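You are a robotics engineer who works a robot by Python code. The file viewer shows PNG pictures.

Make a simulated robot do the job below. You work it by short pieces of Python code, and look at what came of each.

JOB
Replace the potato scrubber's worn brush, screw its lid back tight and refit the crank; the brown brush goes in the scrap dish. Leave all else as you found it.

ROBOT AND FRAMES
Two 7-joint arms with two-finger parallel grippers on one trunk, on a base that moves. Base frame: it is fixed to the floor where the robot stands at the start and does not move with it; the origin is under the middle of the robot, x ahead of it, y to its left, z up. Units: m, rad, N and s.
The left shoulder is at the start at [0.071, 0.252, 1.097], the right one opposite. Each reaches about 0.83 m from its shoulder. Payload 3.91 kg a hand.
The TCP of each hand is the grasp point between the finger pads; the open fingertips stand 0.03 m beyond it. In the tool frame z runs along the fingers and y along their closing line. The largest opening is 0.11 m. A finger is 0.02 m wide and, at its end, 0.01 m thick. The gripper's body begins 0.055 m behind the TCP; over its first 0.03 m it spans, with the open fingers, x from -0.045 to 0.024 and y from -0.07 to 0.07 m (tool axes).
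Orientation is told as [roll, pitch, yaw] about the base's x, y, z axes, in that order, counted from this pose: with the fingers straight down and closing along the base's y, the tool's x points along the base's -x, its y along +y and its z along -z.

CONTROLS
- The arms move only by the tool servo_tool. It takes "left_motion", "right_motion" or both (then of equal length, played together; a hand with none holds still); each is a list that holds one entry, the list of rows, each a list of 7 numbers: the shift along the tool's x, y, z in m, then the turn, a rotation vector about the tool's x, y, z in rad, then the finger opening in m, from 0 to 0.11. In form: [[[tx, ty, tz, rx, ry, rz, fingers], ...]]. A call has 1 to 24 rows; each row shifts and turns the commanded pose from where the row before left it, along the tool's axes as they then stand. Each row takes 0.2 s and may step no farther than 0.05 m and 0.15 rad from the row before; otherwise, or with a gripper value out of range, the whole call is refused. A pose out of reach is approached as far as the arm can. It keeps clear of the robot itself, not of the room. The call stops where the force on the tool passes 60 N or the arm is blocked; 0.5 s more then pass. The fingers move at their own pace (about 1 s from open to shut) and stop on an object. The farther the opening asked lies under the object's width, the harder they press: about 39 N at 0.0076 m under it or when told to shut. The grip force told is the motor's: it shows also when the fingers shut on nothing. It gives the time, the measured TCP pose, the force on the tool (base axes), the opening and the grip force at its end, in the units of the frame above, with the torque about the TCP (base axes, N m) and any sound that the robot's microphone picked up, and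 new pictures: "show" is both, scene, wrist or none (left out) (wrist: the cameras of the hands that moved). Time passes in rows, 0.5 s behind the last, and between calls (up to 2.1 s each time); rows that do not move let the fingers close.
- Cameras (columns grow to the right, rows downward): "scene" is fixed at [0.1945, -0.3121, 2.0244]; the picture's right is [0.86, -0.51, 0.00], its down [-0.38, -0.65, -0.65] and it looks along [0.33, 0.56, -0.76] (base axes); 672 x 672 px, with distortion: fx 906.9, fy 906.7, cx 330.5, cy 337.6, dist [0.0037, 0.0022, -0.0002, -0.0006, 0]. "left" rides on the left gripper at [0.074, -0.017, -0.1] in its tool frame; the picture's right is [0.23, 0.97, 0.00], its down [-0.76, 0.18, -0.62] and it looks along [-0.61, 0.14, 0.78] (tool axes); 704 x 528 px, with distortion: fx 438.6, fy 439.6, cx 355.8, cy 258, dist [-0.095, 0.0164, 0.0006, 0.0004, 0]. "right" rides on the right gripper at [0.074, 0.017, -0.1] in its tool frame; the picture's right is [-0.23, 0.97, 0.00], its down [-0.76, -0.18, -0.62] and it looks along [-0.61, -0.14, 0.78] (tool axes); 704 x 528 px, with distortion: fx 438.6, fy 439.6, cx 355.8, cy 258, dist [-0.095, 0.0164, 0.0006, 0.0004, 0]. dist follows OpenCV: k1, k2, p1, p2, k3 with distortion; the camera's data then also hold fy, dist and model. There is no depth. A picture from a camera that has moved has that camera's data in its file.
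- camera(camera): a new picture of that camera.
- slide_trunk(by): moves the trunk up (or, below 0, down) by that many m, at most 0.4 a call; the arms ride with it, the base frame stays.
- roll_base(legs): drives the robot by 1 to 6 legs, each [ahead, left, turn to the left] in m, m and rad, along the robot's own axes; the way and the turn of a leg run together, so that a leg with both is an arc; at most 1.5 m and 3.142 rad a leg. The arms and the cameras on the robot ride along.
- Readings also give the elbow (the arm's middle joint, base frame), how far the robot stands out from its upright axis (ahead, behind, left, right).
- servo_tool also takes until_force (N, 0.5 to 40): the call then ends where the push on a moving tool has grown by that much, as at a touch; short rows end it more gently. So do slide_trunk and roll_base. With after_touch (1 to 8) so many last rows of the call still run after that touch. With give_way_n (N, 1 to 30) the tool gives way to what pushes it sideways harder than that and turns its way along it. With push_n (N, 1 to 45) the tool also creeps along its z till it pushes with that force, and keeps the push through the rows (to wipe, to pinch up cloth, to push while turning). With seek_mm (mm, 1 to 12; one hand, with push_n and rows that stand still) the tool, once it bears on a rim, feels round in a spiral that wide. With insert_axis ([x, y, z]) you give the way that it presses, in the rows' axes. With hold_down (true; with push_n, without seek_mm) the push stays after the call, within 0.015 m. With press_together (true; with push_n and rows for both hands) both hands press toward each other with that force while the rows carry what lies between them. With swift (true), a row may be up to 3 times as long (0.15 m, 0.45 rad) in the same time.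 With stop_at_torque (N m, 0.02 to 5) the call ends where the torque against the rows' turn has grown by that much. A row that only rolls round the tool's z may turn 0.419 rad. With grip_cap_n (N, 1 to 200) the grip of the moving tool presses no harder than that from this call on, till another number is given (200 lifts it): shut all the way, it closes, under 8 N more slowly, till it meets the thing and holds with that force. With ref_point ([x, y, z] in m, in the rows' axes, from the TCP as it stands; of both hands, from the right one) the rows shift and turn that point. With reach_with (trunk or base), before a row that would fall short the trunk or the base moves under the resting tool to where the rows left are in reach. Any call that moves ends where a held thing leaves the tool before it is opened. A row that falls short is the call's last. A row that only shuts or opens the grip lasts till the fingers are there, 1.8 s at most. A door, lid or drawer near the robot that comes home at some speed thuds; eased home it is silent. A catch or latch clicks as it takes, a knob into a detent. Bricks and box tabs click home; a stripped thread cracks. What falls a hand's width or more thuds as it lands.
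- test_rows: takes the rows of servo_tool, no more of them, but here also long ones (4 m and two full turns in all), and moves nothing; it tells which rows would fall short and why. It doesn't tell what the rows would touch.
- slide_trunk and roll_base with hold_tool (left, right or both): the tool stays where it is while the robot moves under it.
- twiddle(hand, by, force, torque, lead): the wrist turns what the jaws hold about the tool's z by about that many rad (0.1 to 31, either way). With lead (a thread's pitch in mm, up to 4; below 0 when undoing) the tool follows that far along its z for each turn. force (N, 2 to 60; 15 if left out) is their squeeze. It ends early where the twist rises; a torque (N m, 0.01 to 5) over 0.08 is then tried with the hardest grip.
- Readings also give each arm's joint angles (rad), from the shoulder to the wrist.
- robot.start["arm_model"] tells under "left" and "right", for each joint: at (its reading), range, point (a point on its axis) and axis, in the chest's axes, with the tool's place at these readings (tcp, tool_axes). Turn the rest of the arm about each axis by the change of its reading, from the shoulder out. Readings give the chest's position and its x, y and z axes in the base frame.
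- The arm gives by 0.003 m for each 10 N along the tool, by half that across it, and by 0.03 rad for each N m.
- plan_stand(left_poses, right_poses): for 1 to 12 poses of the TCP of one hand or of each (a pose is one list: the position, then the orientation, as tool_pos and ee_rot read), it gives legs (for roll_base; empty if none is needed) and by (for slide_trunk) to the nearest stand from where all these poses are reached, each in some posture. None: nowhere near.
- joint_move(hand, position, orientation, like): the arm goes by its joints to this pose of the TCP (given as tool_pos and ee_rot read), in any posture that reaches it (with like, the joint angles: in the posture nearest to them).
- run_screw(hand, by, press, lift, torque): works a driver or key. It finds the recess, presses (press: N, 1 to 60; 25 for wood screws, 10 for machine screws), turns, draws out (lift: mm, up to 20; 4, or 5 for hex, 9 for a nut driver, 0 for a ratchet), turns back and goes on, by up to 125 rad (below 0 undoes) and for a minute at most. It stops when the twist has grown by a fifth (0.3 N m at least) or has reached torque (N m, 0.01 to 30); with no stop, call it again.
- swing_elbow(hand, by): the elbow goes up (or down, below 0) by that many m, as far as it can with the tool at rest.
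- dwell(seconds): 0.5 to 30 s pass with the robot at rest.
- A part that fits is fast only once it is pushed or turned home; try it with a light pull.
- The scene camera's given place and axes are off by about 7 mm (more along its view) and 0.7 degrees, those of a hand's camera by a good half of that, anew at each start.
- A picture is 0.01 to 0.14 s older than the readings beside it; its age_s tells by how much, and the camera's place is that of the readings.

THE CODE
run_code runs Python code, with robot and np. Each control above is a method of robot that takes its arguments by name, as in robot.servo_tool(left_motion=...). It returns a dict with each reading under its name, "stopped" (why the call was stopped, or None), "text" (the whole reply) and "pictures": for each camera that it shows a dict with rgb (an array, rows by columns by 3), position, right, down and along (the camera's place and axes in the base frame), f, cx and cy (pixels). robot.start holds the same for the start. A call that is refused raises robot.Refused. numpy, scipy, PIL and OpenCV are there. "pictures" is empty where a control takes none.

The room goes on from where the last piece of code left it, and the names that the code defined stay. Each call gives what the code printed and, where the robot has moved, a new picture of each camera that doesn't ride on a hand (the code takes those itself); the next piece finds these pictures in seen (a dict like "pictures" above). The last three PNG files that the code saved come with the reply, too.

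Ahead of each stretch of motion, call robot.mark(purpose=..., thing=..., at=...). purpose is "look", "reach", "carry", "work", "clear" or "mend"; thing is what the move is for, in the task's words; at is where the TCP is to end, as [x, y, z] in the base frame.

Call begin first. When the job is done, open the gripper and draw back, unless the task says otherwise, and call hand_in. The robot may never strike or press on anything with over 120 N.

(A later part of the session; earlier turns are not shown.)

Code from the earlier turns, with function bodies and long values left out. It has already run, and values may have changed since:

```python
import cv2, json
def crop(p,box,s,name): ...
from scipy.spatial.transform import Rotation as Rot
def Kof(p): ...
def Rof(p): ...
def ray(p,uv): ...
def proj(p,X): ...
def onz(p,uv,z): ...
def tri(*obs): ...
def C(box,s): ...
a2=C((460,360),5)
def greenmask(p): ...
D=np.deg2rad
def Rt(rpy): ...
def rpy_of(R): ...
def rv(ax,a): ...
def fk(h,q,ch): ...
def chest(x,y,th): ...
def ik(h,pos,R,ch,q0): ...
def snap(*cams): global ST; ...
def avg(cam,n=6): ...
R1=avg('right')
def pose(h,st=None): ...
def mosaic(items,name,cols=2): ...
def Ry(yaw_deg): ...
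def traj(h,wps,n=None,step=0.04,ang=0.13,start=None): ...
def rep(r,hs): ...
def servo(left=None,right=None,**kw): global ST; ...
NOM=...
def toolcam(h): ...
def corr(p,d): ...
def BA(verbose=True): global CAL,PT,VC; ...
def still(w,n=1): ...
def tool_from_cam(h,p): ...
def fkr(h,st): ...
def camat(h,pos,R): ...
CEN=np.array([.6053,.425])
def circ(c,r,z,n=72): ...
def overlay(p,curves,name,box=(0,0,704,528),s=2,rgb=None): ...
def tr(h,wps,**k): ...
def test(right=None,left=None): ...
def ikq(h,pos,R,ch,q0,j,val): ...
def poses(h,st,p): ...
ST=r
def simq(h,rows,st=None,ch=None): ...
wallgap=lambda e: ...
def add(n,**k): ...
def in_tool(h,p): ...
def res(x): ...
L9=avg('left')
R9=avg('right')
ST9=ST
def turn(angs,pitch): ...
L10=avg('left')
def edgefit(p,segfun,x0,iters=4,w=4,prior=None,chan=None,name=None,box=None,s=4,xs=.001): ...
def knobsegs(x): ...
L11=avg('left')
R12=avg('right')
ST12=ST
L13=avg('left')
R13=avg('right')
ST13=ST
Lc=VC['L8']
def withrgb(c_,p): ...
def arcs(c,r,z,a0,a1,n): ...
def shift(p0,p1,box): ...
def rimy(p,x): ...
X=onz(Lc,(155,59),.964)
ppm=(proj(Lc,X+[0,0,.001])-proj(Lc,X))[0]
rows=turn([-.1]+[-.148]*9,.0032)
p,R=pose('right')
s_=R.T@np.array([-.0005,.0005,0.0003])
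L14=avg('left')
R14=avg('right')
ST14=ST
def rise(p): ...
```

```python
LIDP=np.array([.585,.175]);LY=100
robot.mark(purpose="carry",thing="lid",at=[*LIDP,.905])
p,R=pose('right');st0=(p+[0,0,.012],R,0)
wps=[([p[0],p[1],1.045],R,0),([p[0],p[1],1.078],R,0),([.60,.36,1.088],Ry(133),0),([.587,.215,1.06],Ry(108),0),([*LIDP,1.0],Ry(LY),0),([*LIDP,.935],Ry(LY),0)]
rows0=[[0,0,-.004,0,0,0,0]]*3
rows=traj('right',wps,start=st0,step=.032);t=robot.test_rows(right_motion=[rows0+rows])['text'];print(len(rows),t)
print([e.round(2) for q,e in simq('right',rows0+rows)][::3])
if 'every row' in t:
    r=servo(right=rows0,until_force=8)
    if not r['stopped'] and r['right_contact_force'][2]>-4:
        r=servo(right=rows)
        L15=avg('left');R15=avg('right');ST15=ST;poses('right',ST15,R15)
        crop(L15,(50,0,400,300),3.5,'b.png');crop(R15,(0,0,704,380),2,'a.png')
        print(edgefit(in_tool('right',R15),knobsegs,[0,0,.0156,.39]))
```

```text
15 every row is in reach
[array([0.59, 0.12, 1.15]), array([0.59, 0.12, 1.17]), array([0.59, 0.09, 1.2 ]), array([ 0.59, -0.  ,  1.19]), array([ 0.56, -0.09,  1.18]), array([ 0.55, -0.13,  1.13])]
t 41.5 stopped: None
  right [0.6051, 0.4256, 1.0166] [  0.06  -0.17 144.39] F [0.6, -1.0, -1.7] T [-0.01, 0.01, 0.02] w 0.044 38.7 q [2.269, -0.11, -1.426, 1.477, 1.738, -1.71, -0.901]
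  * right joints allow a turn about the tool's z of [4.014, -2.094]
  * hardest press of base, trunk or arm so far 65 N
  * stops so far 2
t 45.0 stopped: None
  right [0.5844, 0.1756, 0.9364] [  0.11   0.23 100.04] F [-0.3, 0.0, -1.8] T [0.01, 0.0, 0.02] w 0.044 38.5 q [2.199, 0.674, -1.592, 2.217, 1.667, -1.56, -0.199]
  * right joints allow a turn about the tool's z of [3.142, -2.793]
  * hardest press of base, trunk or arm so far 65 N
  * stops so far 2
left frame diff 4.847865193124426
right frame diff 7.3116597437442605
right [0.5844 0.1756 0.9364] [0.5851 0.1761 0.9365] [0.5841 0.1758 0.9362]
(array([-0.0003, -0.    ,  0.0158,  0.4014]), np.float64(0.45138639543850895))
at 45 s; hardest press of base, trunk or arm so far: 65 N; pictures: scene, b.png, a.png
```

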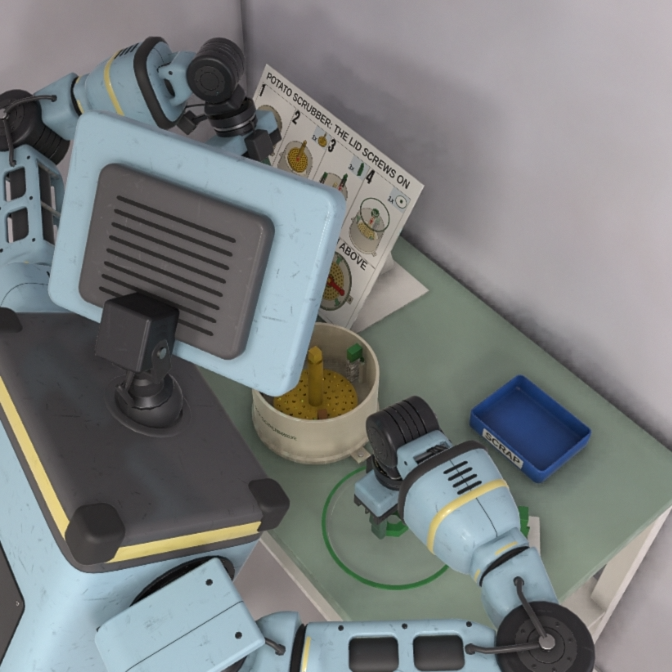

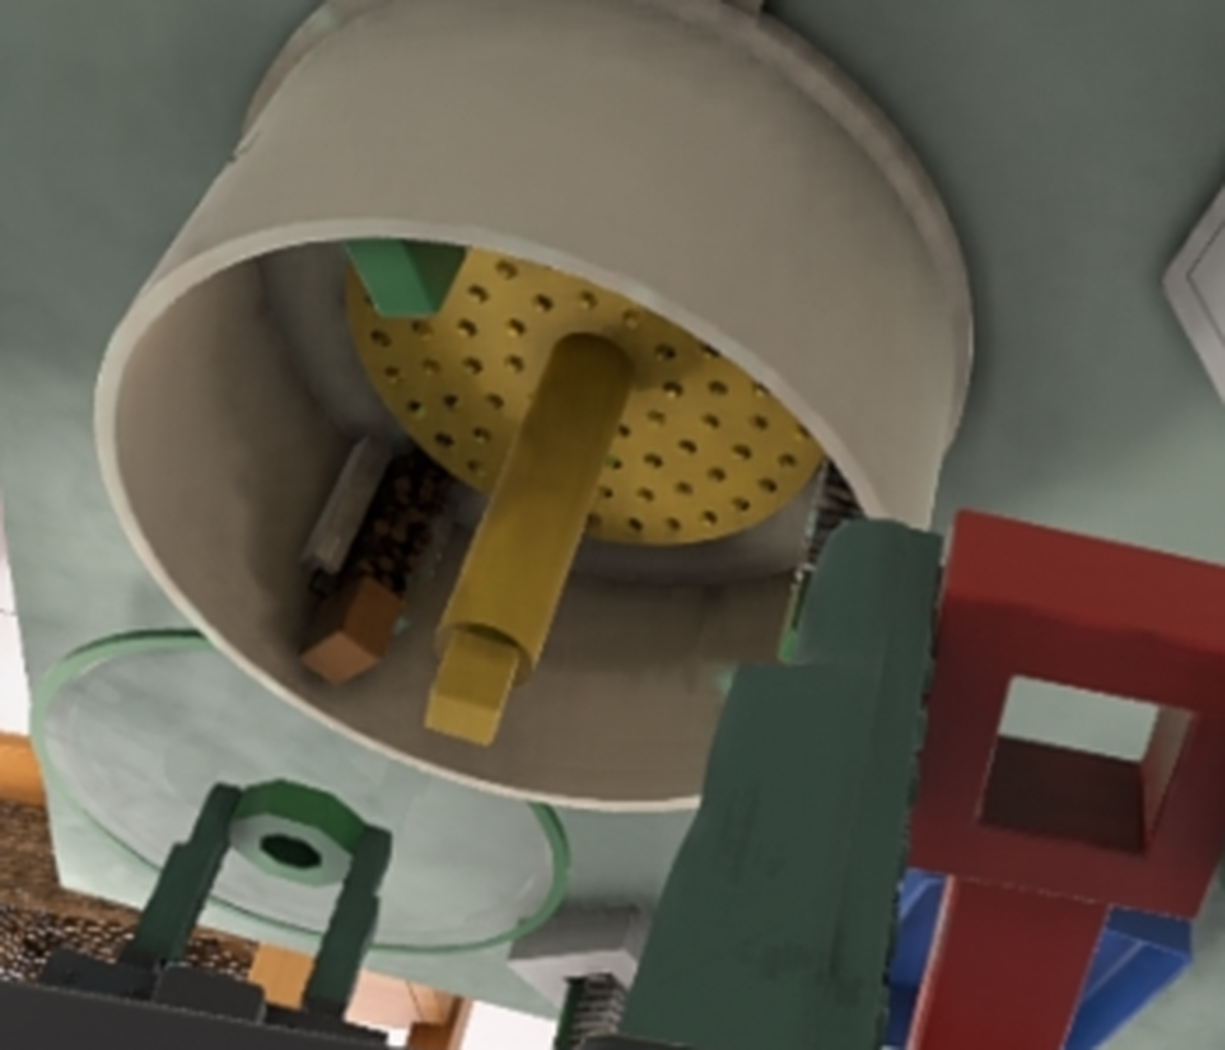

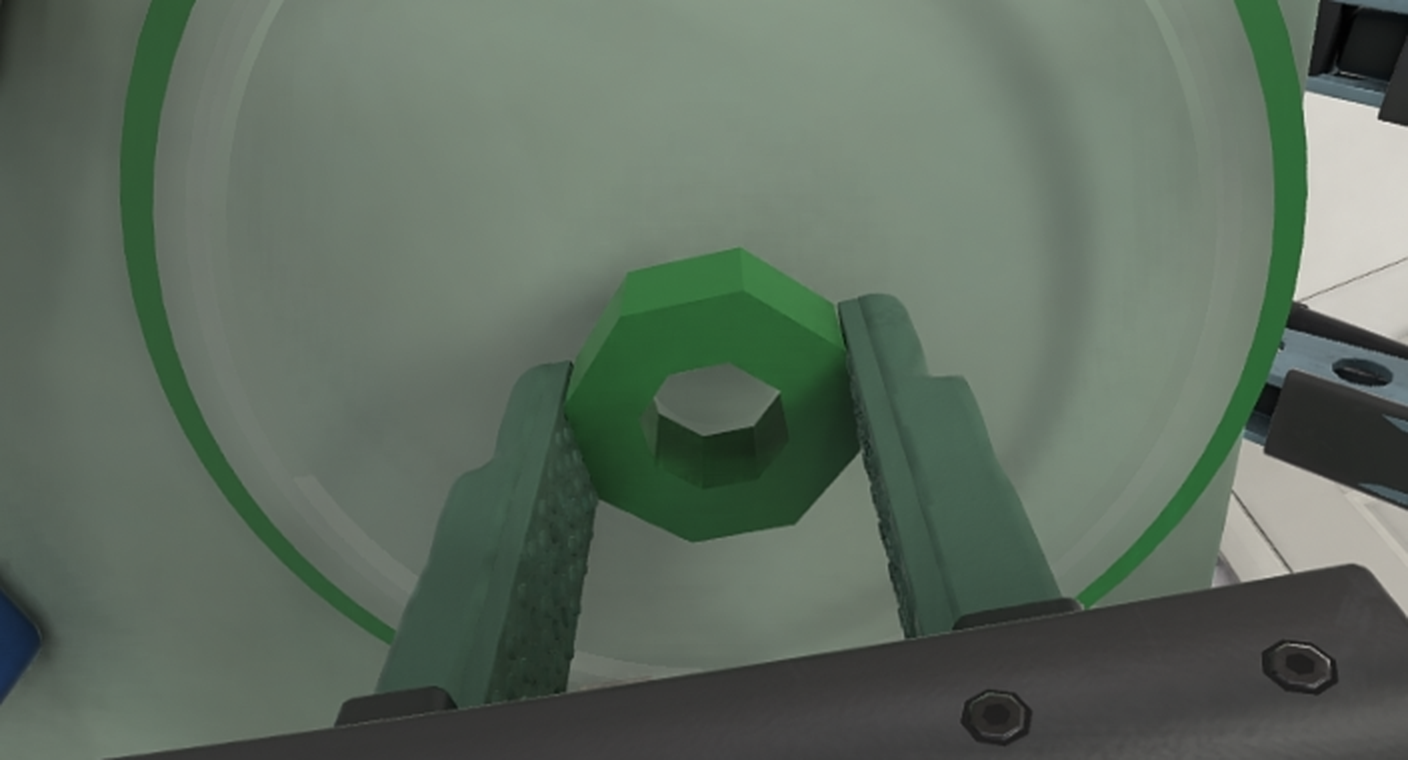

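```python
r=servo(right=[[0,0,.005,0,0,0,0]]*4+[[0,0,.002,0,0,0,0]]*12,until_force=3)
STlid=ST;Rlid=avg('right');poses('right',ST,Rlid)
if r['stopped']:
    robot.mark(purpose="clear",thing="lid",at=list(ST['right_tool_pos']))
    r=servo(right=still(.06));STlid2=ST;Rlid2=avg('right');poses('right',ST,Rlid2)
    print(edgefit(in_tool('right',Rlid2),knobsegs,[0,0,.0156,.39]))
c15=withrgb(VC['L8'],L15)
print('inner',edgefit(c15,lambda x:arcs(CEN,x[0],x[1],60,190,16),[.0915,.963],w=3))
print('outer',edgefit(c15,lambda x:arcs(CEN,x[0],x[1],190,300,16),[.095,.963],w=3))
u=np.array([np.cos(D(-111.8)),np.sin(D(-111.8)),0]);v=np.array([-u[1],u[0],0]);c3=np.r_[CEN,0]
def boxc(r0,r1,hw,z0,z1): 
    T=[c3+u*a_+v*b_ for a_,b_ in[(r0,-hw),(r1,-hw),(r1,hw),(r0,hw),(r0,-hw)]];return [np.array(T)+[0,0,z] for z in(z0,z1)]
overlay(c15,[circ(CEN,.0915,.963),circ(CEN,.095,.963)]+boxc(.0683,.089,.0064,.933,.953),'a.png',box=(70,50,290,250),s=6)
```

```text
t 48.2 stopped: stopped in row 14 (right hand): the force on the tool changed by as much as was asked; the commanded pose now lies on the row's line, as far along as the tool got
  right [0.5854, 0.1753, 0.9005] [  0.11   0.23 100.04] F [-0.4, 0.5, -2.3] T [-0.01, 0.0, 0.01] w 0.044 38.5 q [2.128, 0.674, -1.637, 2.218, 1.569, -1.522, -0.197]
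  * right joints allow a turn about the tool's z of [3.142, -2.793]
  * hardest press of base, trunk or arm so far 65 N
  * stops so far 2
  * stopped in row 14 (right hand) the force on the tool changed by as much as was asked; the commanded pose now lies on the row's line, as far along as the tool got
right frame diff 1.4395885344926538
right [0.5854 0.1753 0.9005] [0.5862 0.1752 0.8999] [0.585  0.1753 0.9004]
t 48.8 stopped: None
  right [0.5854, 0.1753, 0.9005] [  0.11   0.23 100.04] F [-0.7, -0.6, -1.0] T [-0.01, -0.03, 0.01] w 0.0599 0.0 q [2.128, 0.674, -1.637, 2.218, 1.569, -1.522, -0.197]
  * left_mean force [0.09, 0.15, -0.69]
  * right_mean force [0.12, -0.1, -0.3]
  * right joints allow a turn about the tool's z of [3.142, -2.793]
  * hardest press of base, trunk or arm so far 65 N
  * stops so far 2
right frame diff 2.2349740300734617
right [0.5854 0.1753 0.9005] [0.5862 0.1752 0.8999] [0.585  0.1753 0.9005]
(array([-0.0001,  0.    ,  0.0161,  0.3969]), np.float64(0.31337980709858027))
inner (array([0.092 , 0.9628]), np.float64(0.10215628035673135))
outer (array([0.0995, 0.9565]), np.float64(0.2880687600839304))
at 49 s; hardest press of base, trunk or arm so far: 65 N; pictures: scene, a.png
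```

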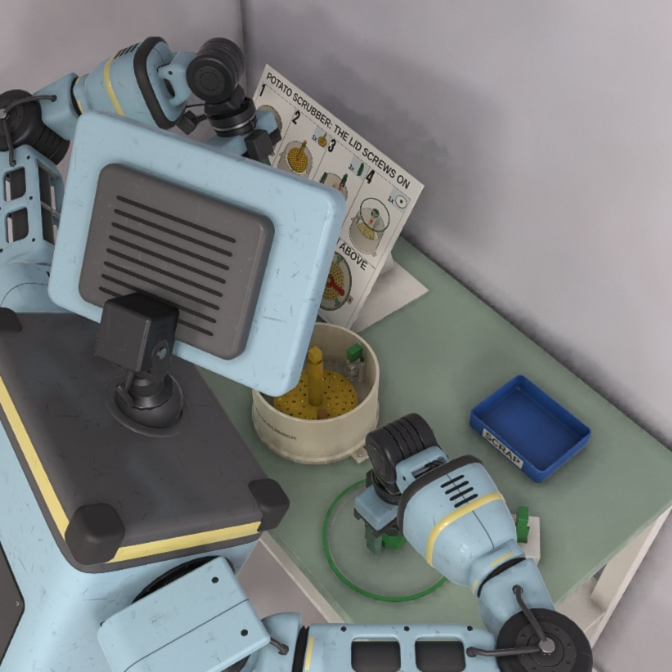

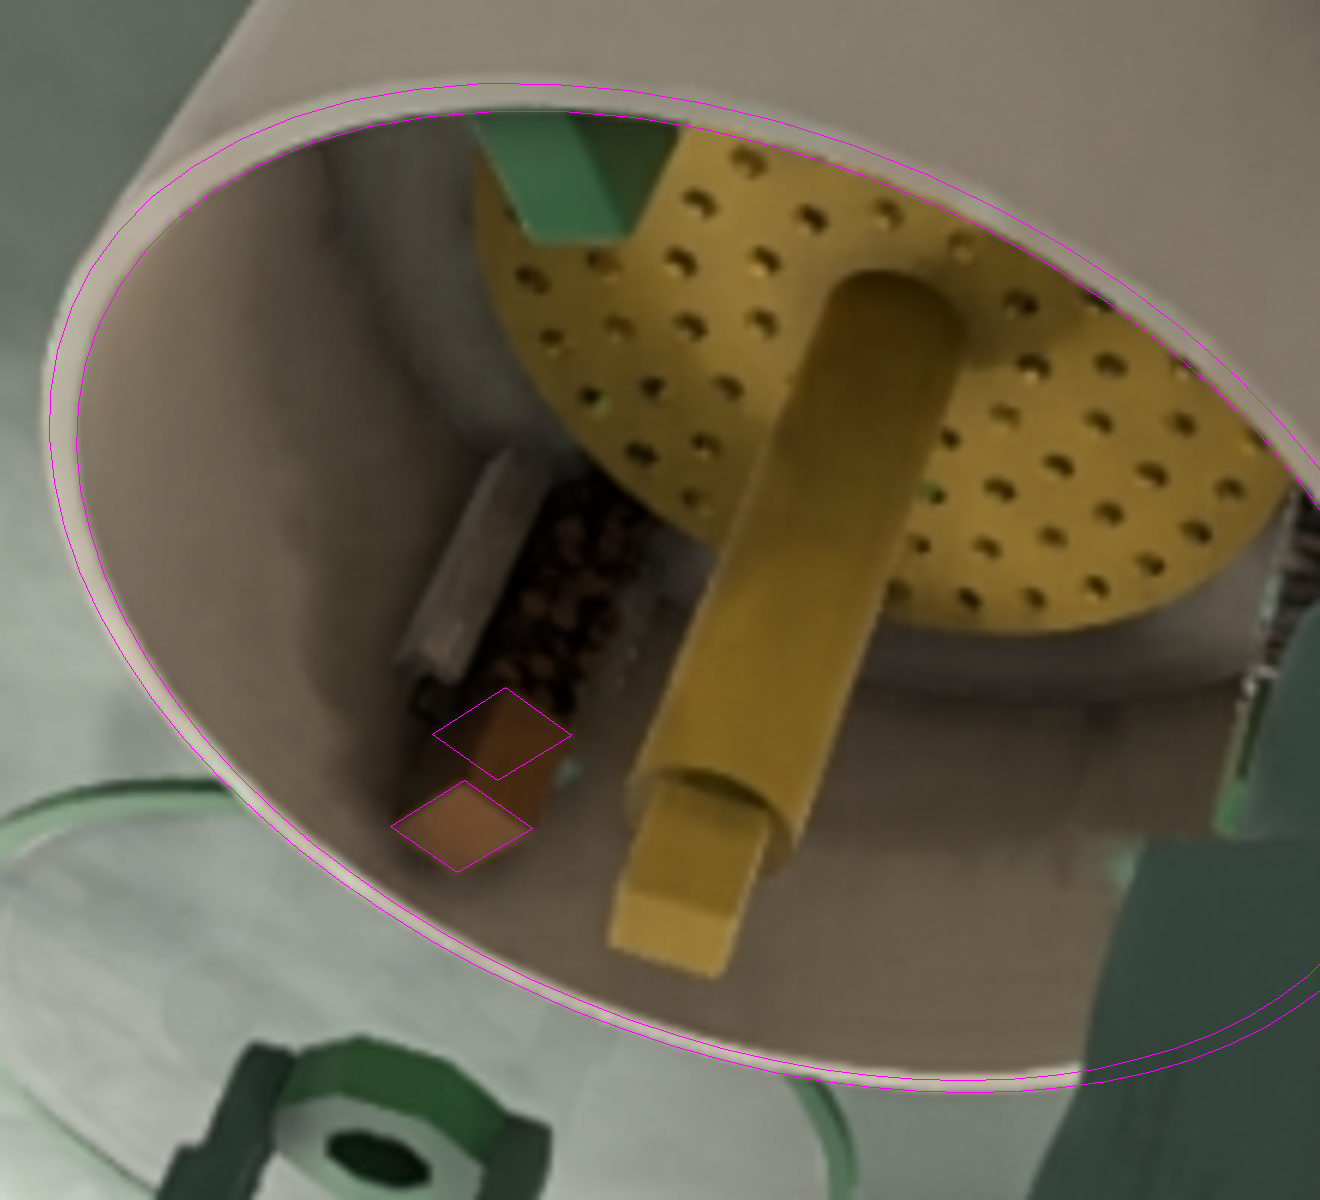

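```python
BP=c3+u*.0745;BY=68.2
robot.mark(purpose="reach",thing="brown brush",at=[BP[0],BP[1],.967])
p,R=pose('right')
rows=traj('right',[([p[0],p[1],.935],R,.06),([.583,.215,1.0],Ry(88),.045),([.58,.30,1.022],Ry(73),.027),([BP[0],BP[1],1.012],Ry(BY),.024)],step=.035)
t=robot.test_rows(right_motion=[rows])['text'];print(len(rows),t)
if 'every row' in t:
    r=servo(right=rows)
    L16=avg('left');R16=avg('right');ST16=ST;poses('right',ST16,R16);print(BP)
    crop(L16,(70,80,270,290),5,'b.png');crop(R16,(220,0,520,250),4,'a.png')
```

```text
9 every row is in reach
t 51.1 stopped: None
  right [0.5778, 0.3546, 1.0142] [-0.4  -0.11 68.18] F [-0.1, -0.3, 0.2] T [-0.02, -0.01, -0.02] w 0.0238 0.0 q [2.368, 0.112, -1.522, 1.81, 1.848, -1.583, 0.525]
  * right joints allow a turn about the tool's z of [2.793, -3.491]
  * hardest press of base, trunk or arm so far 65 N
  * stops so far 2
left frame diff 9.761187873048668
right frame diff 6.290421078684573
right [0.5778 0.3546 1.0142] [0.5779 0.3566 1.0111] [0.5766 0.3549 1.0127]
[0.5776 0.3558 0.    ]
at 51 s; hardest press of base, trunk or arm so far: 65 N; pictures: scene, b.png, a.png
```

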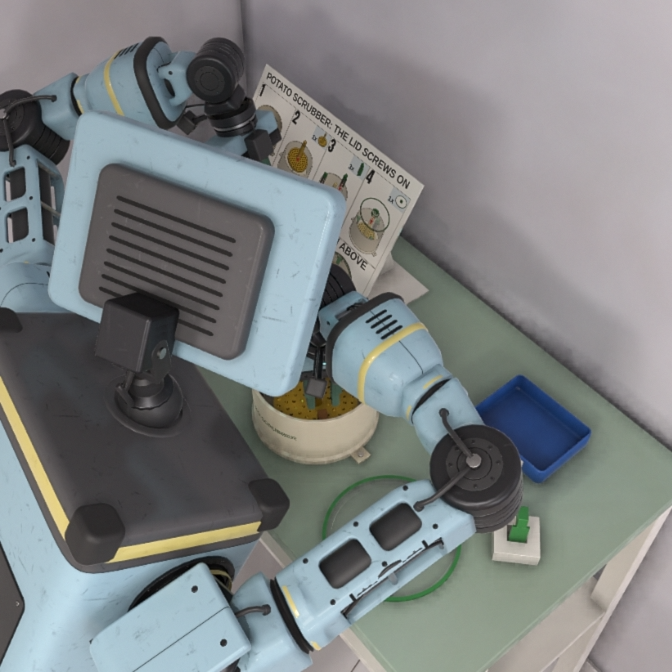

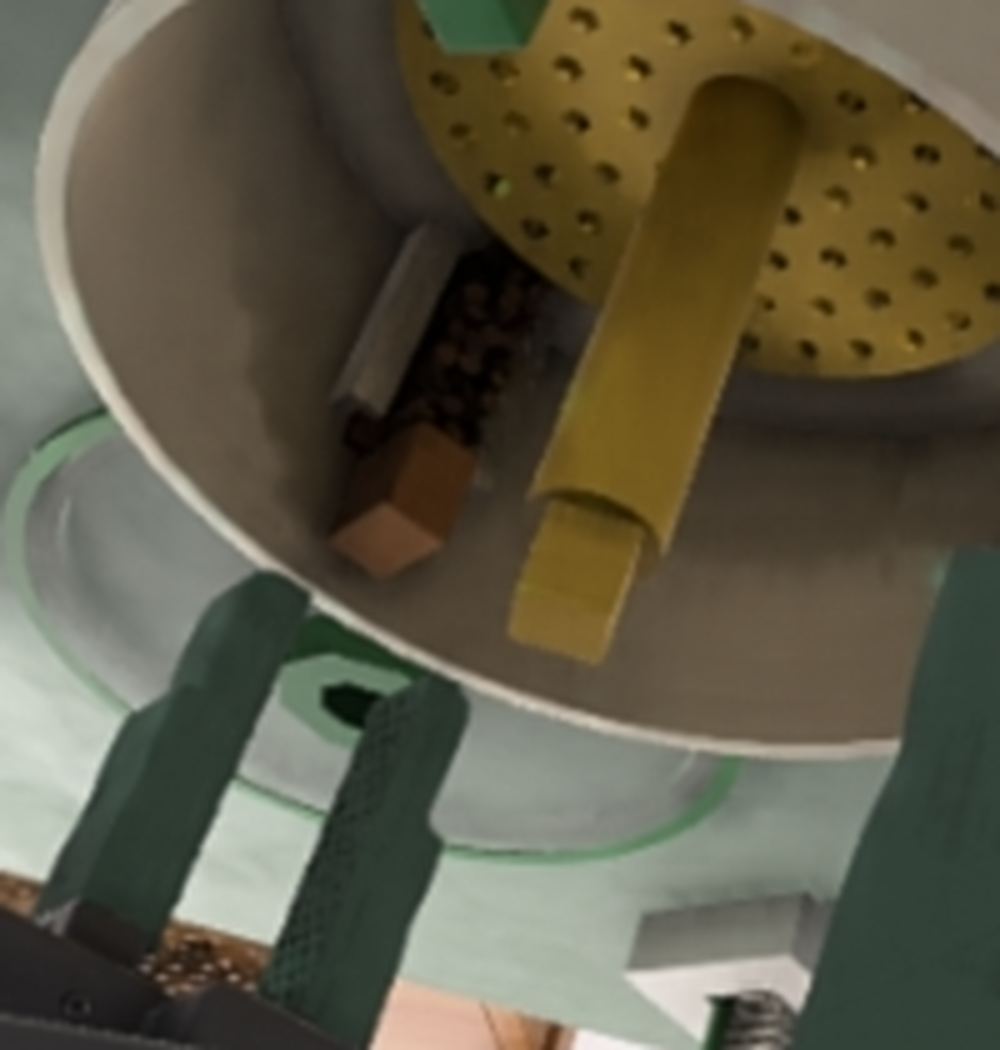

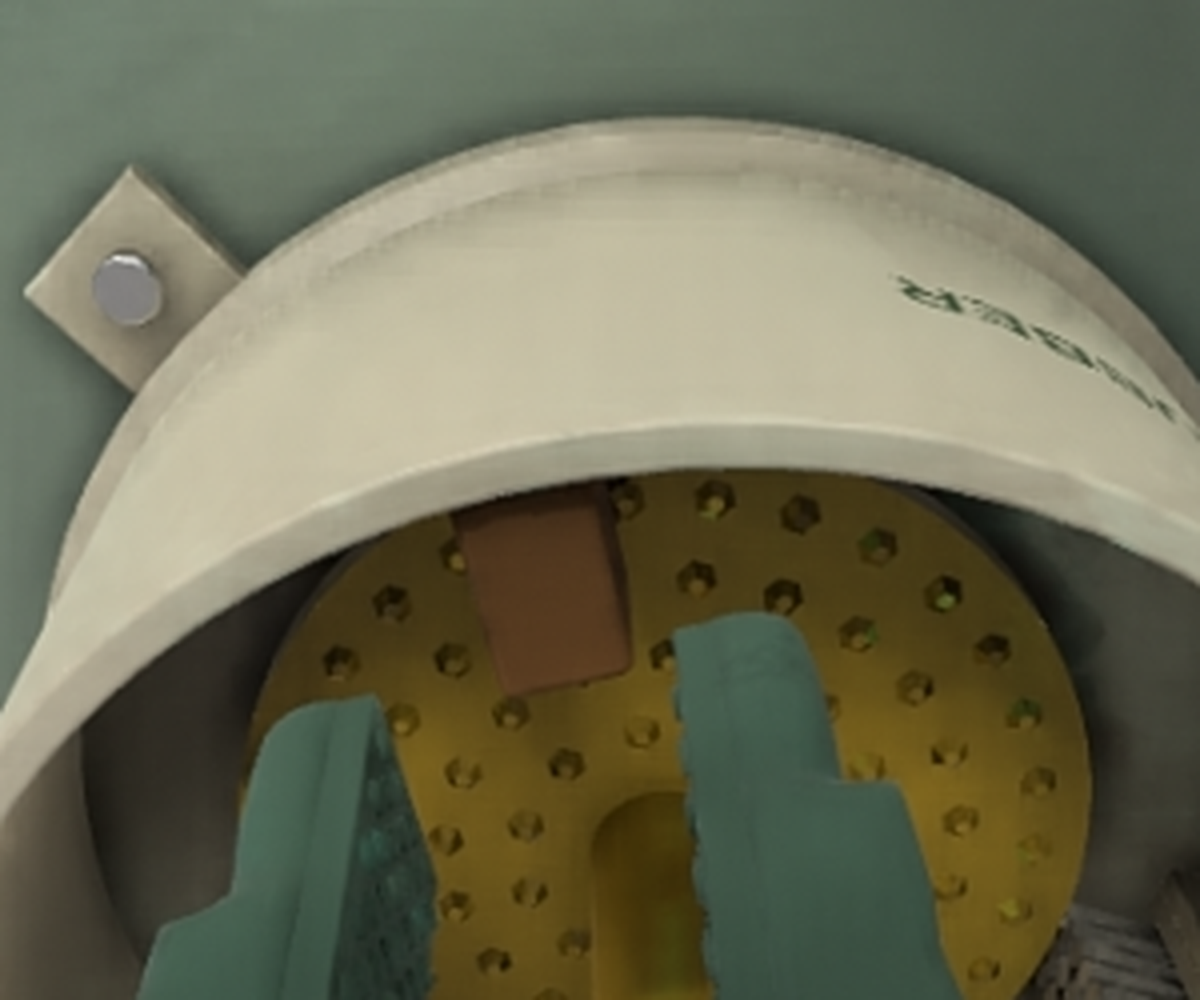

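```python
tc=in_tool('right',R16);k=C((220,0),4)
for uv in[(506,697),(630,668),(596,492),(453,520)]: print('tab',onz(tc,k(*uv),.060))
for uv in[(200,632),(350,548),(500,497),(700,468),(900,481),(1100,540)]: print('rim',onz(tc,k(*uv),.0497))
def onx(p,uv,x):
    o,d=ray(p,uv);return o+d*(x-o[0])/d[0]
for uv in[(375,696),(270,722),(232,895),(160,928),(140,1000),(675,632),(795,625),(838,780),(898,783),(950,1000)]: print('finger',onx(tc,k(*uv),.0098))
print(np.degrees(rpy_of(tool_from_cam('right',R16)[1])),np.degrees(rpy_of(fkr('right',ST16)[1])))
for st,p in[(ST9,R9),(ST12,R12),(ST13,R13),(ST14,R14),(STlid,Rlid)]:print(np.degrees(st['right_ee_rot']),np.degrees(rpy_of(tool_from_cam('right',p)[1])),np.degrees(rpy_of(fkr('right',st)[1])))
```

```text
tab [-0.0086 -0.0063  0.06  ]
tab [-0.0082  0.0067  0.06  ]
tab [0.0107 0.0073 0.06  ]
tab [ 0.0111 -0.0067  0.06  ]
rim [ 0.0101 -0.0311  0.0497]
rim [ 0.0148 -0.015   0.0497]
rim [ 0.0163 -0.0005  0.0497]
rim [0.0149 0.0173 0.0497]
rim [0.0098 0.0344 0.0497]
rim [0.0002 0.0518 0.0497]
finger [ 0.0098 -0.0125  0.0295]
finger [ 0.0098 -0.0216  0.0289]
finger [ 0.0098 -0.0212  0.0034]
finger [ 0.0098 -0.0263  0.001 ]
finger [ 0.0098 -0.0262 -0.0073]
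finger [0.0098 0.0128 0.0295]
finger [0.0098 0.0223 0.0264]
finger [0.0098 0.0225 0.0026]
finger [0.0098 0.0263 0.0008]
finger [ 0.0098  0.0255 -0.0226]
[-0.4742 -0.0416 68.1647] [-0.4303 -0.1753 68.1015]
[  0.      -0.1146 -59.5303] [  0.0233  -0.1296 -59.511 ] [ -0.0816  -0.0467 -59.4414]
[  0.1719  -0.1719 -36.612 ] [  0.227   -0.0038 -36.6309] [  0.228   -0.1551 -36.535 ]
[ 0.1719 -0.1146 62.8535] [ 0.2212 -0.1128 62.8429] [ 0.237  -0.1014 62.8175]
[  0.0573  -0.2292 144.6145] [  0.1903  -0.284  144.5552] [  0.1713  -0.208  144.5439]
[  0.1146   0.2292 100.0384] [  0.1351   0.1994 100.0986] [  0.1554   0.1436 100.1214]
at 51 s; hardest press of base, trunk or arm so far: 65 N; pictures: none, as the robot has not moved
```

```python
def Ravg(h,st,p): return Rot.from_matrix([pose(h,st)[1],tool_from_cam(h,p)[1],fkr(h,st)[1]]).mean().as_matrix()
def Pavg(h,st,p): return (pose(h,st)[0]+tool_from_cam(h,p)[0]+fkr(h,st)[0])/3
p=Pavg('right',ST16,R16);R=Ravg('right',ST16,R16);tg=p+R@np.array([-.0005,.0003,.0455]);print(tg)
rows=traj('right',[(tg+[0,0,.025],Ry(BY),.024),(tg,Ry(BY),.024)],start=(p,R),step=.012)
r=servo(right=rows+still(0,3))
L17=avg('left');R17=avg('right');ST17=ST;poses('right',ST17,R17)
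crop(L17,(70,80,270,290),5,'b.png');crop(R17,(220,80,520,330),4,'a.png')
```

```text
[0.5777 0.3559 0.9672]
t 53.3 stopped: None
  right [0.5774, 0.3565, 0.9671] [ 0.11 -0.11 68.24] F [0.3, -0.3, 0.3] T [0.01, -0.03, -0.02] w 0.0129 38.7 q [2.307, 0.112, -1.593, 1.841, 1.775, -1.51, 0.539]
  * left_mean force [0.32, -0.07, -0.47]
  * right_mean force [0.14, 0.06, 0.51]
  * right joints allow a turn about the tool's z of [2.793, -3.491]
  * hardest press of base, trunk or arm so far 65 N
  * stops so far 2
left frame diff 1.4960354611455464
right frame diff 8.440702299988521
right [0.5774 0.3565 0.9671] [0.5771 0.3565 0.9672] [0.577  0.3572 0.9676]
at 53 s; hardest press of base, trunk or arm so far: 65 N; pictures: scene, b.png, a.png
```

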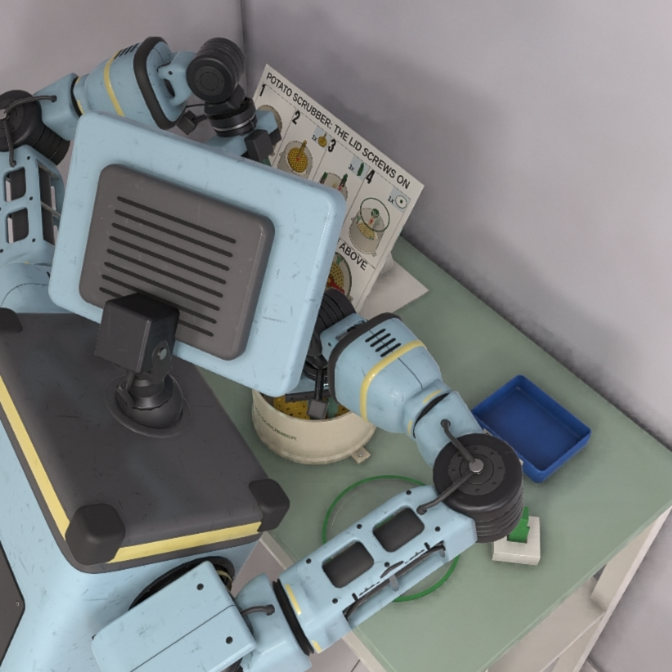

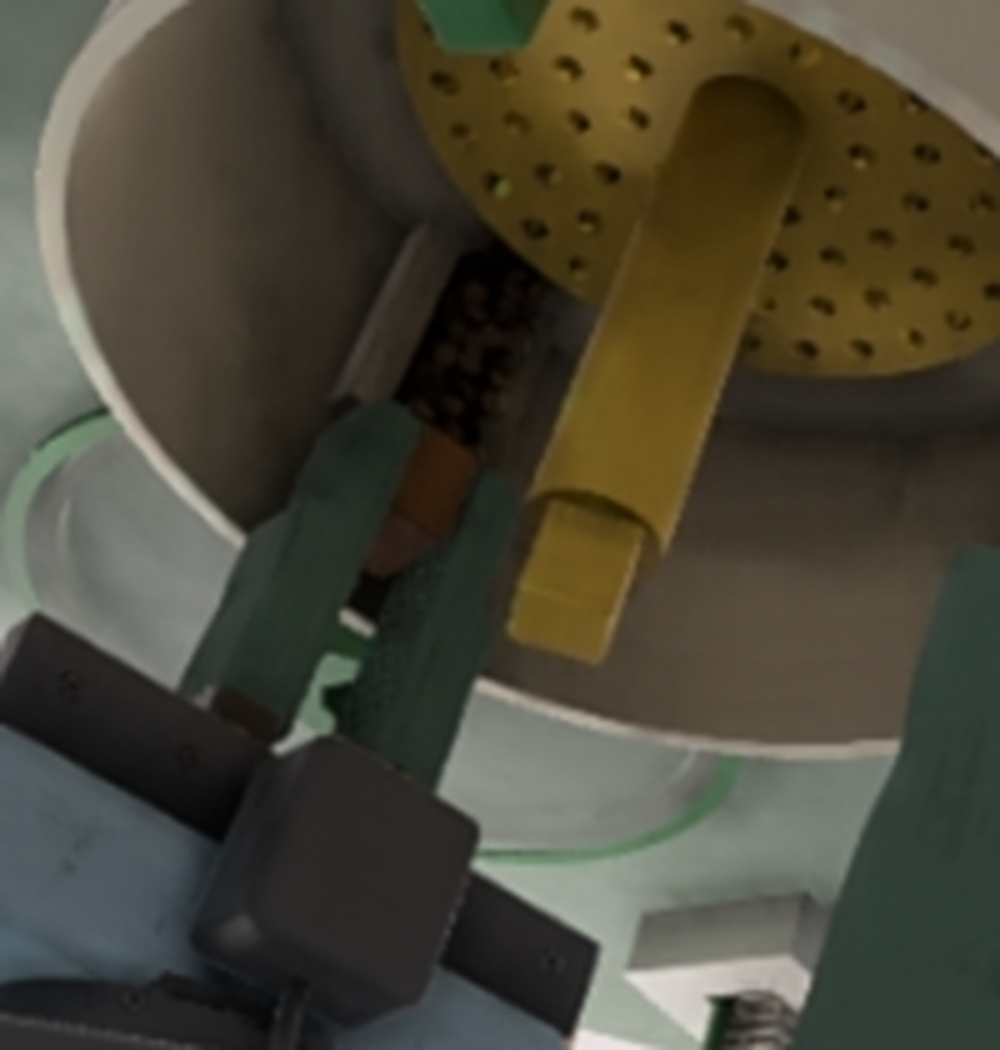

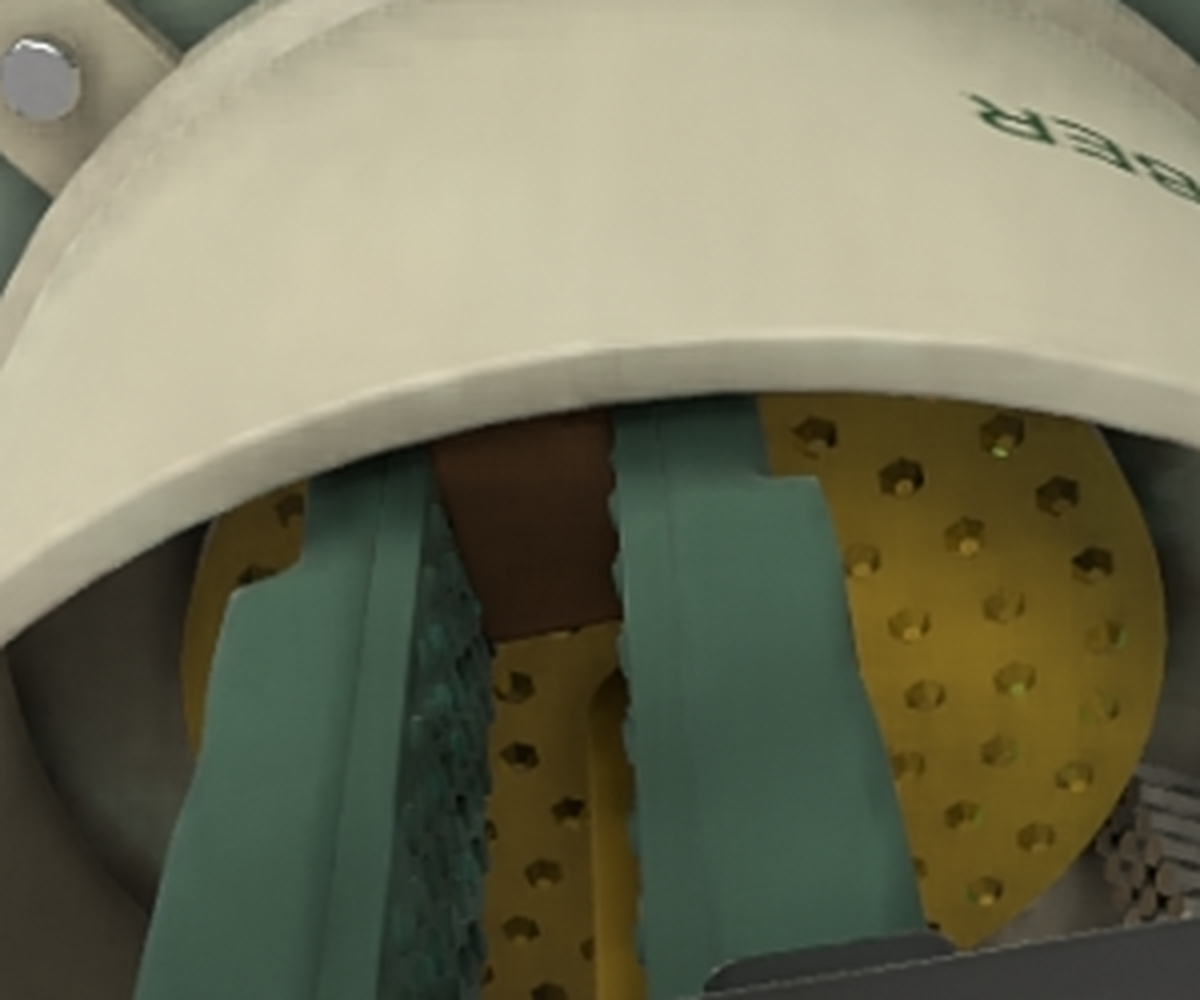

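```python
robot.mark(purpose="work",thing="brown brush",at=[tg[0],tg[1],1.067])
r=servo(right=[[0,0,-d,0,0,0,0] for d in(.002,.003,.005,.007,.009,.01,.012,.014,.016,.014,.008)])
L18=avg('left');R18=avg('right');ST18=ST;poses('right',ST18,R18)
crop(L18,(50,100,250,300),6,'b.png');crop(R18,(220,20,470,270),5,'a.png')
```

```text
t 56.0 stopped: None
  right [0.5777, 0.3545, 1.0665] [ 0.11 -0.23 68.24] F [0.1, -0.9, -0.8] T [0.01, 0.0, -0.01] w 0.0129 39.5 q [2.443, 0.108, -1.447, 1.737, 1.944, -1.662, 0.487]
  * right joints allow a turn about the tool's z of [2.793, -3.491]
  * hardest press of base, trunk or arm so far 65 N
  * stops so far 2
left frame diff 3.141991649449036
right frame diff 8.575202486512856
right [0.5777 0.3545 1.0665] [0.5783 0.3542 1.0672] [0.5771 0.3545 1.067 ]
at 56 s; hardest press of base, trunk or arm so far: 65 N; pictures: scene, b.png, a.png
```

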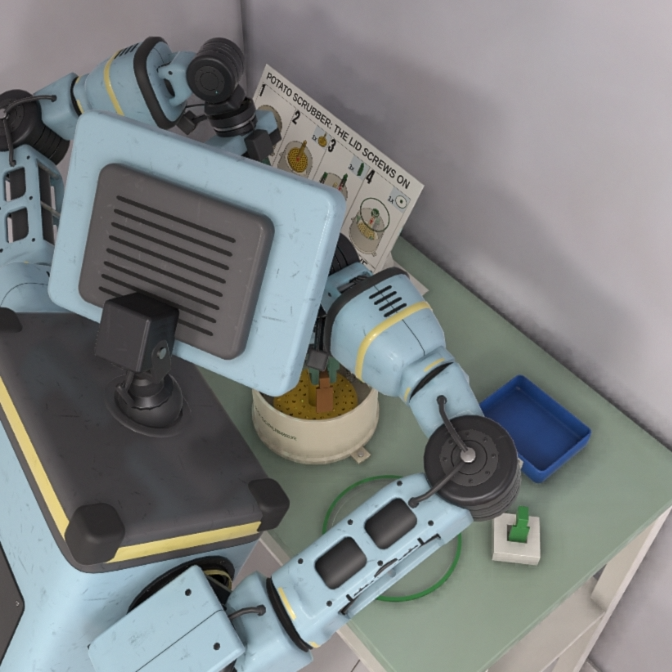

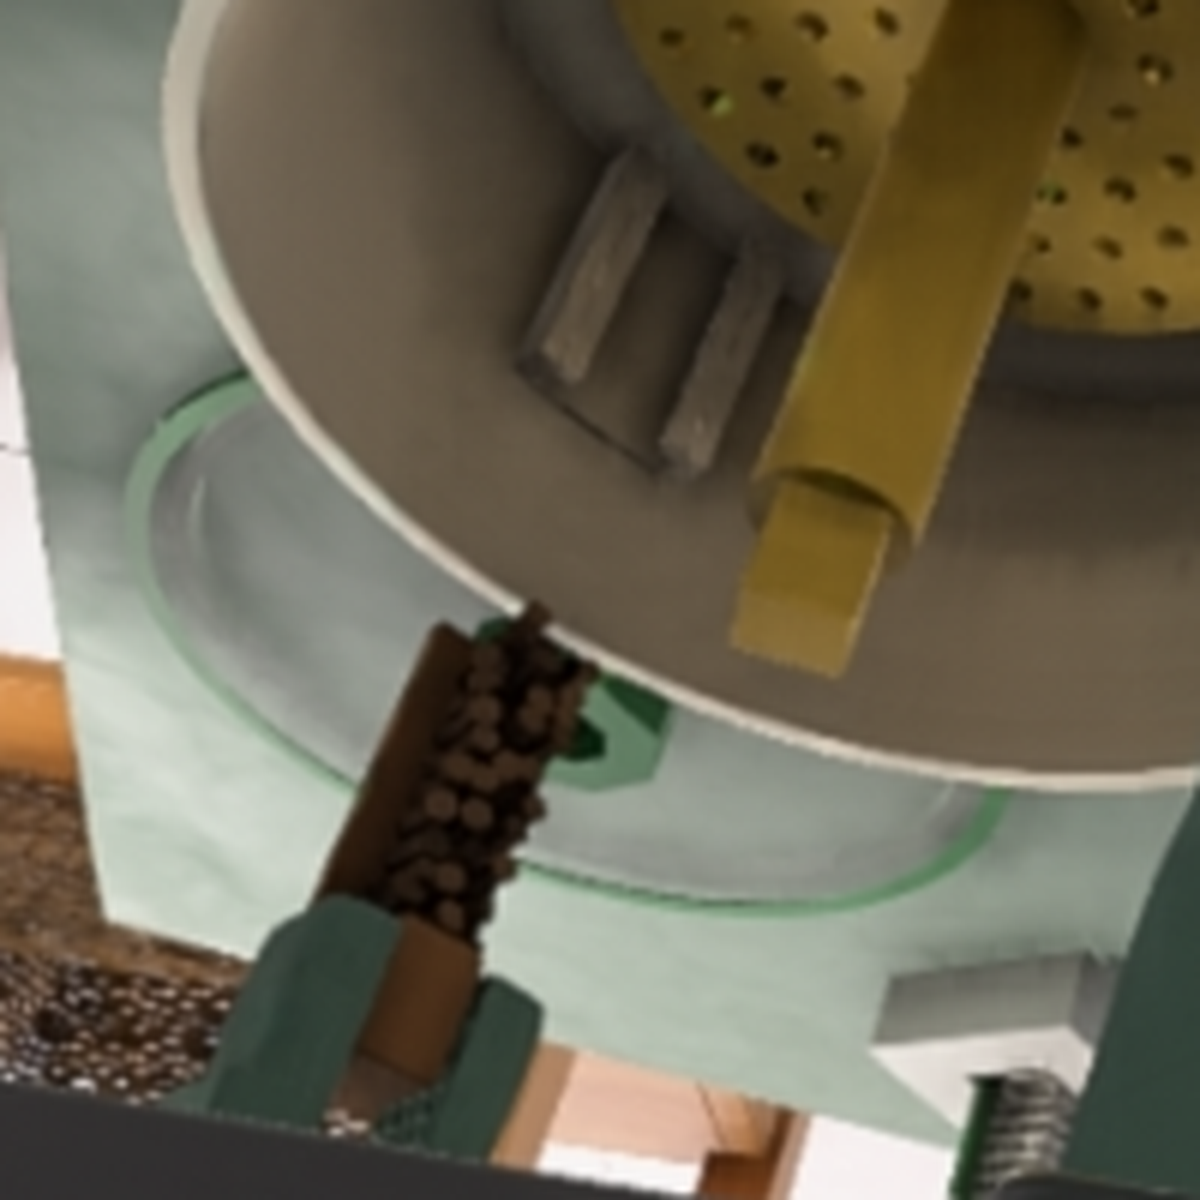

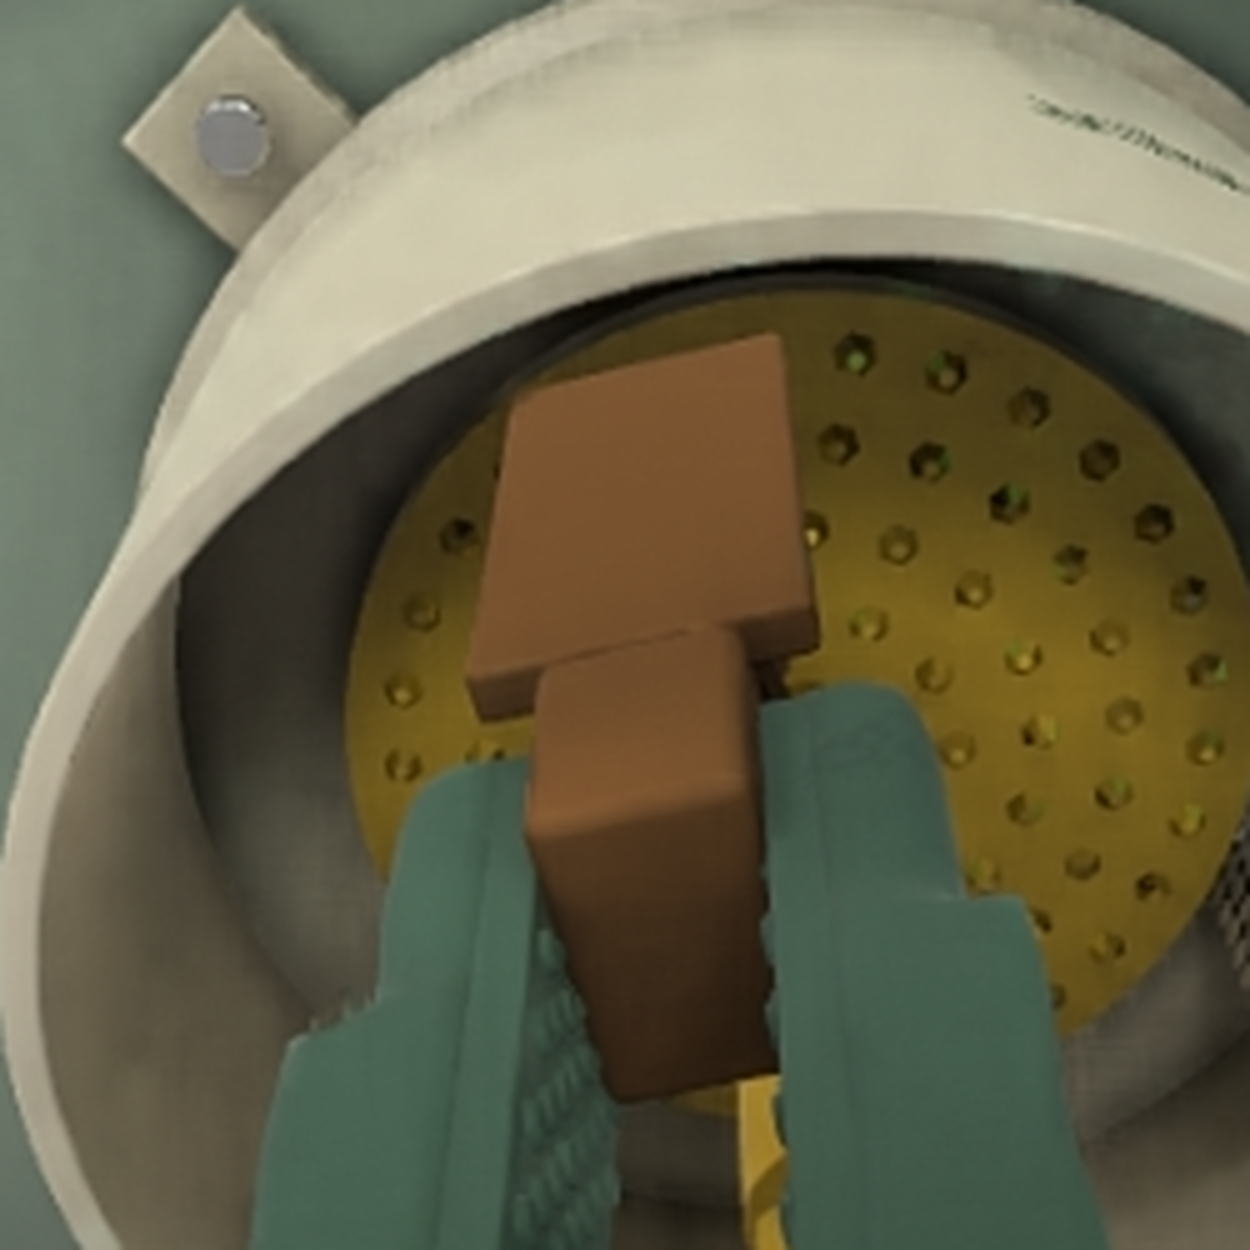

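```python
tc=in_tool('right',R18);k=C((220,20),5)
BRUV=[k(*q) for q in[(511,401),(779,333),(467,683),(811,601),(481,724),(820,648),(526,838),(746,789),(618,1104)]]
for x in(.012,.013):
    print(x,[onx(tc,q,x).round(4) for q in BRUV[:4]+BRUV[6:8]])
print(onz(tc,BRUV[8],.0145),onz(tc,BRUV[4],.034),onz(tc,BRUV[5],.034))
Sc=VC['S']
for s_,r_ in [((58,258),(368,217)),((300,73),(405,294)),((653,355),(292,328)),((400,560),(243,262))]:
    print(tri((Sc,a2(*s_)),(VC['R1'],r_)))
print('floor',tri((Sc,a2(290,140)),(VC['R1'],(395,281))))
crop(R1,(230,185,420,340),6,'a.png')
```

```text
0.012 [array([ 0.012 , -0.0131,  0.0955]), array([0.012 , 0.0116, 0.0969]), array([ 0.012 , -0.0126,  0.0381]), array([0.012 , 0.0116, 0.0391]), array([ 0.012 , -0.0071,  0.0146]), array([0.012 , 0.0064, 0.015 ])]
0.013 [array([ 0.013 , -0.0126,  0.0923]), array([0.013 , 0.0117, 0.0937]), array([ 0.013 , -0.0121,  0.0359]), array([0.013 , 0.0117, 0.0369]), array([ 0.013 , -0.0067,  0.0128]), array([0.013 , 0.0066, 0.0131])]
[-0.0084 -0.0065  0.0145] [ 0.0107 -0.0117  0.034 ] [0.0109 0.0117 0.034 ]
(array([0.799 , 0.2804, 0.8924]), [0.0005, 0.0005])
(array([0.9095, 0.2999, 0.892 ]), [0.0003, 0.0003])
(array([0.933 , 0.1587, 0.8935]), [0.0004, 0.0004])
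(array([0.821 , 0.1408, 0.8949]), [0.0015, 0.0015])
floor (array([0.9021, 0.2904, 0.8743]), [0.0009, 0.0009])
at 56 s; hardest press of base, trunk or arm so far: 65 N; pictures: a.png
```

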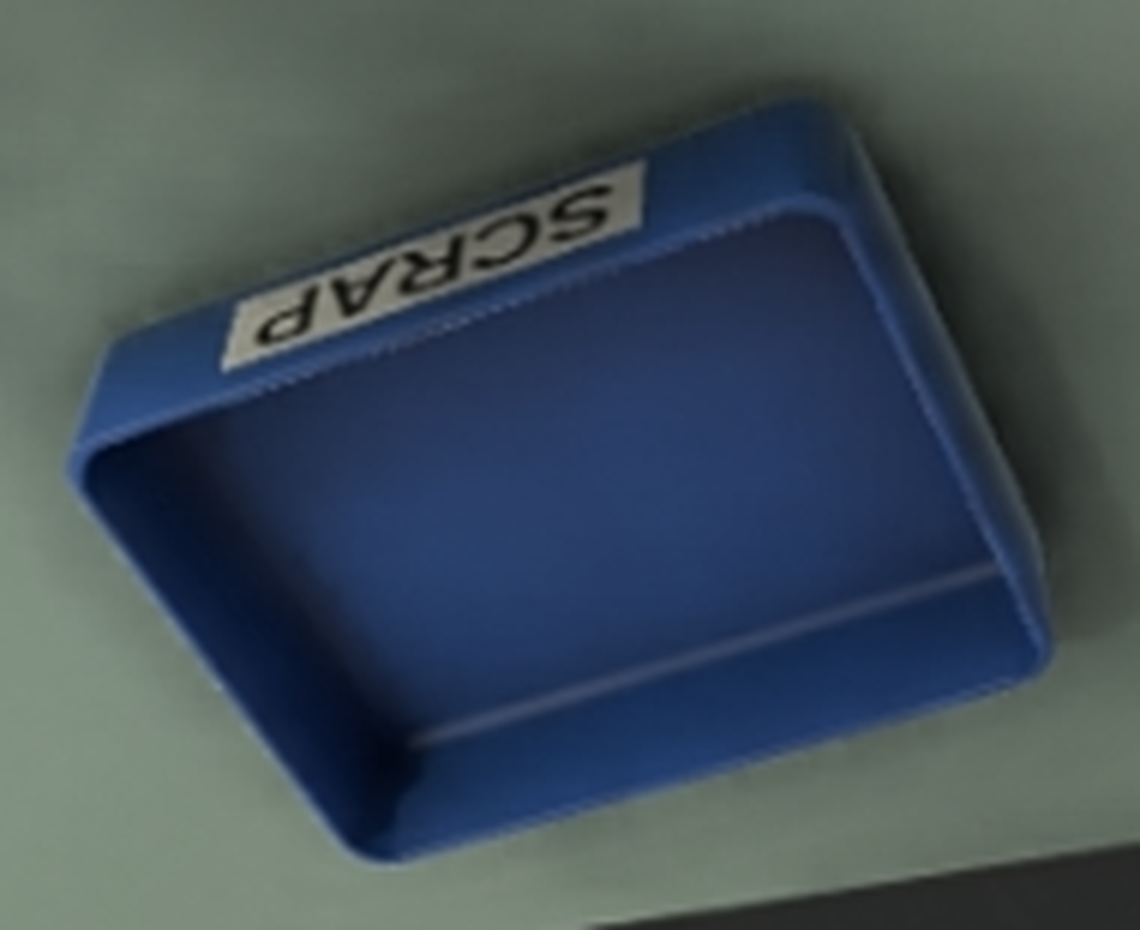

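```python
Rd=Rt([0,D(-42),D(78)]);end=np.array([.866,.220,.865])+.038*np.array([np.cos(D(78)),np.sin(D(78)),0]);Pd=end-Rd@np.array([.013,0,.095]);print(Pd,Pd+Rd@NOM['right'][0])
robot.mark(purpose="carry",thing="brown brush",at=list(map(float,Pd)))
rows=traj('right',[([.595,.33,1.083],Ry(69),0),([.81,.218,1.03],Rt([0,D(-35),D(77)]),0),(Pd+[0,0,.013],Rd,0)],step=.035)
t=robot.test_rows(right_motion=[rows])['text'];print(len(rows),t);print([e.round(2) for q,e in simq('right',rows)][::2])
if 'every row' in t:
    r=servo(right=rows)
    if not r['stopped']:
        dn=pose('right')[1].T@np.array([0,0,-.002])
        r=servo(right=[[*map(float,dn),0,0,0,0]]*9,until_force=2.5)
    R19=avg('right',2);crop(R19,(0,0,704,380),2,'a.png')
```

```text
[0.8627 0.2044 0.9443] [0.8204 0.0888 0.9691]
13 every row is in reach
[array([0.58, 0.04, 1.22]), array([ 0.58, -0.01,  1.2 ]), array([ 0.58, -0.06,  1.18]), array([ 0.57, -0.08,  1.14]), array([ 0.57, -0.09,  1.11]), array([ 0.57, -0.09,  1.08]), array([ 0.58, -0.08,  1.06])]
t 59.1 stopped: None
  right [0.8632, 0.2044, 0.9582] [ -0.06 -42.06  78.09] F [0.8, -0.4, -0.8] T [-0.02, -0.01, -0.01] w 0.0129 39.1 q [1.93, 0.492, -1.262, 1.162, 1.845, -1.176, -0.787]
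  * right joints allow a turn about the tool's z of [4.189, -2.094]
  * hardest press of base, trunk or arm so far 65 N
  * stops so far 2
t 61.2 stopped: None
  right [0.8623, 0.2058, 0.9394] [ -0.06 -42.06  78.09] F [0.0, 0.1, 0.3] T [-0.04, 0.02, 0.01] w 0.0129 38.4 q [1.897, 0.494, -1.264, 1.173, 1.829, -1.152, -0.796]
  * right joints allow a turn about the tool's z of [4.189, -2.094]
  * hardest press of base, trunk or arm so far 65 N
  * stops so far 2
right frame diff 7.060309235824151
at 61 s; hardest press of base, trunk or arm so far: 65 N; pictures: scene, a.png
```

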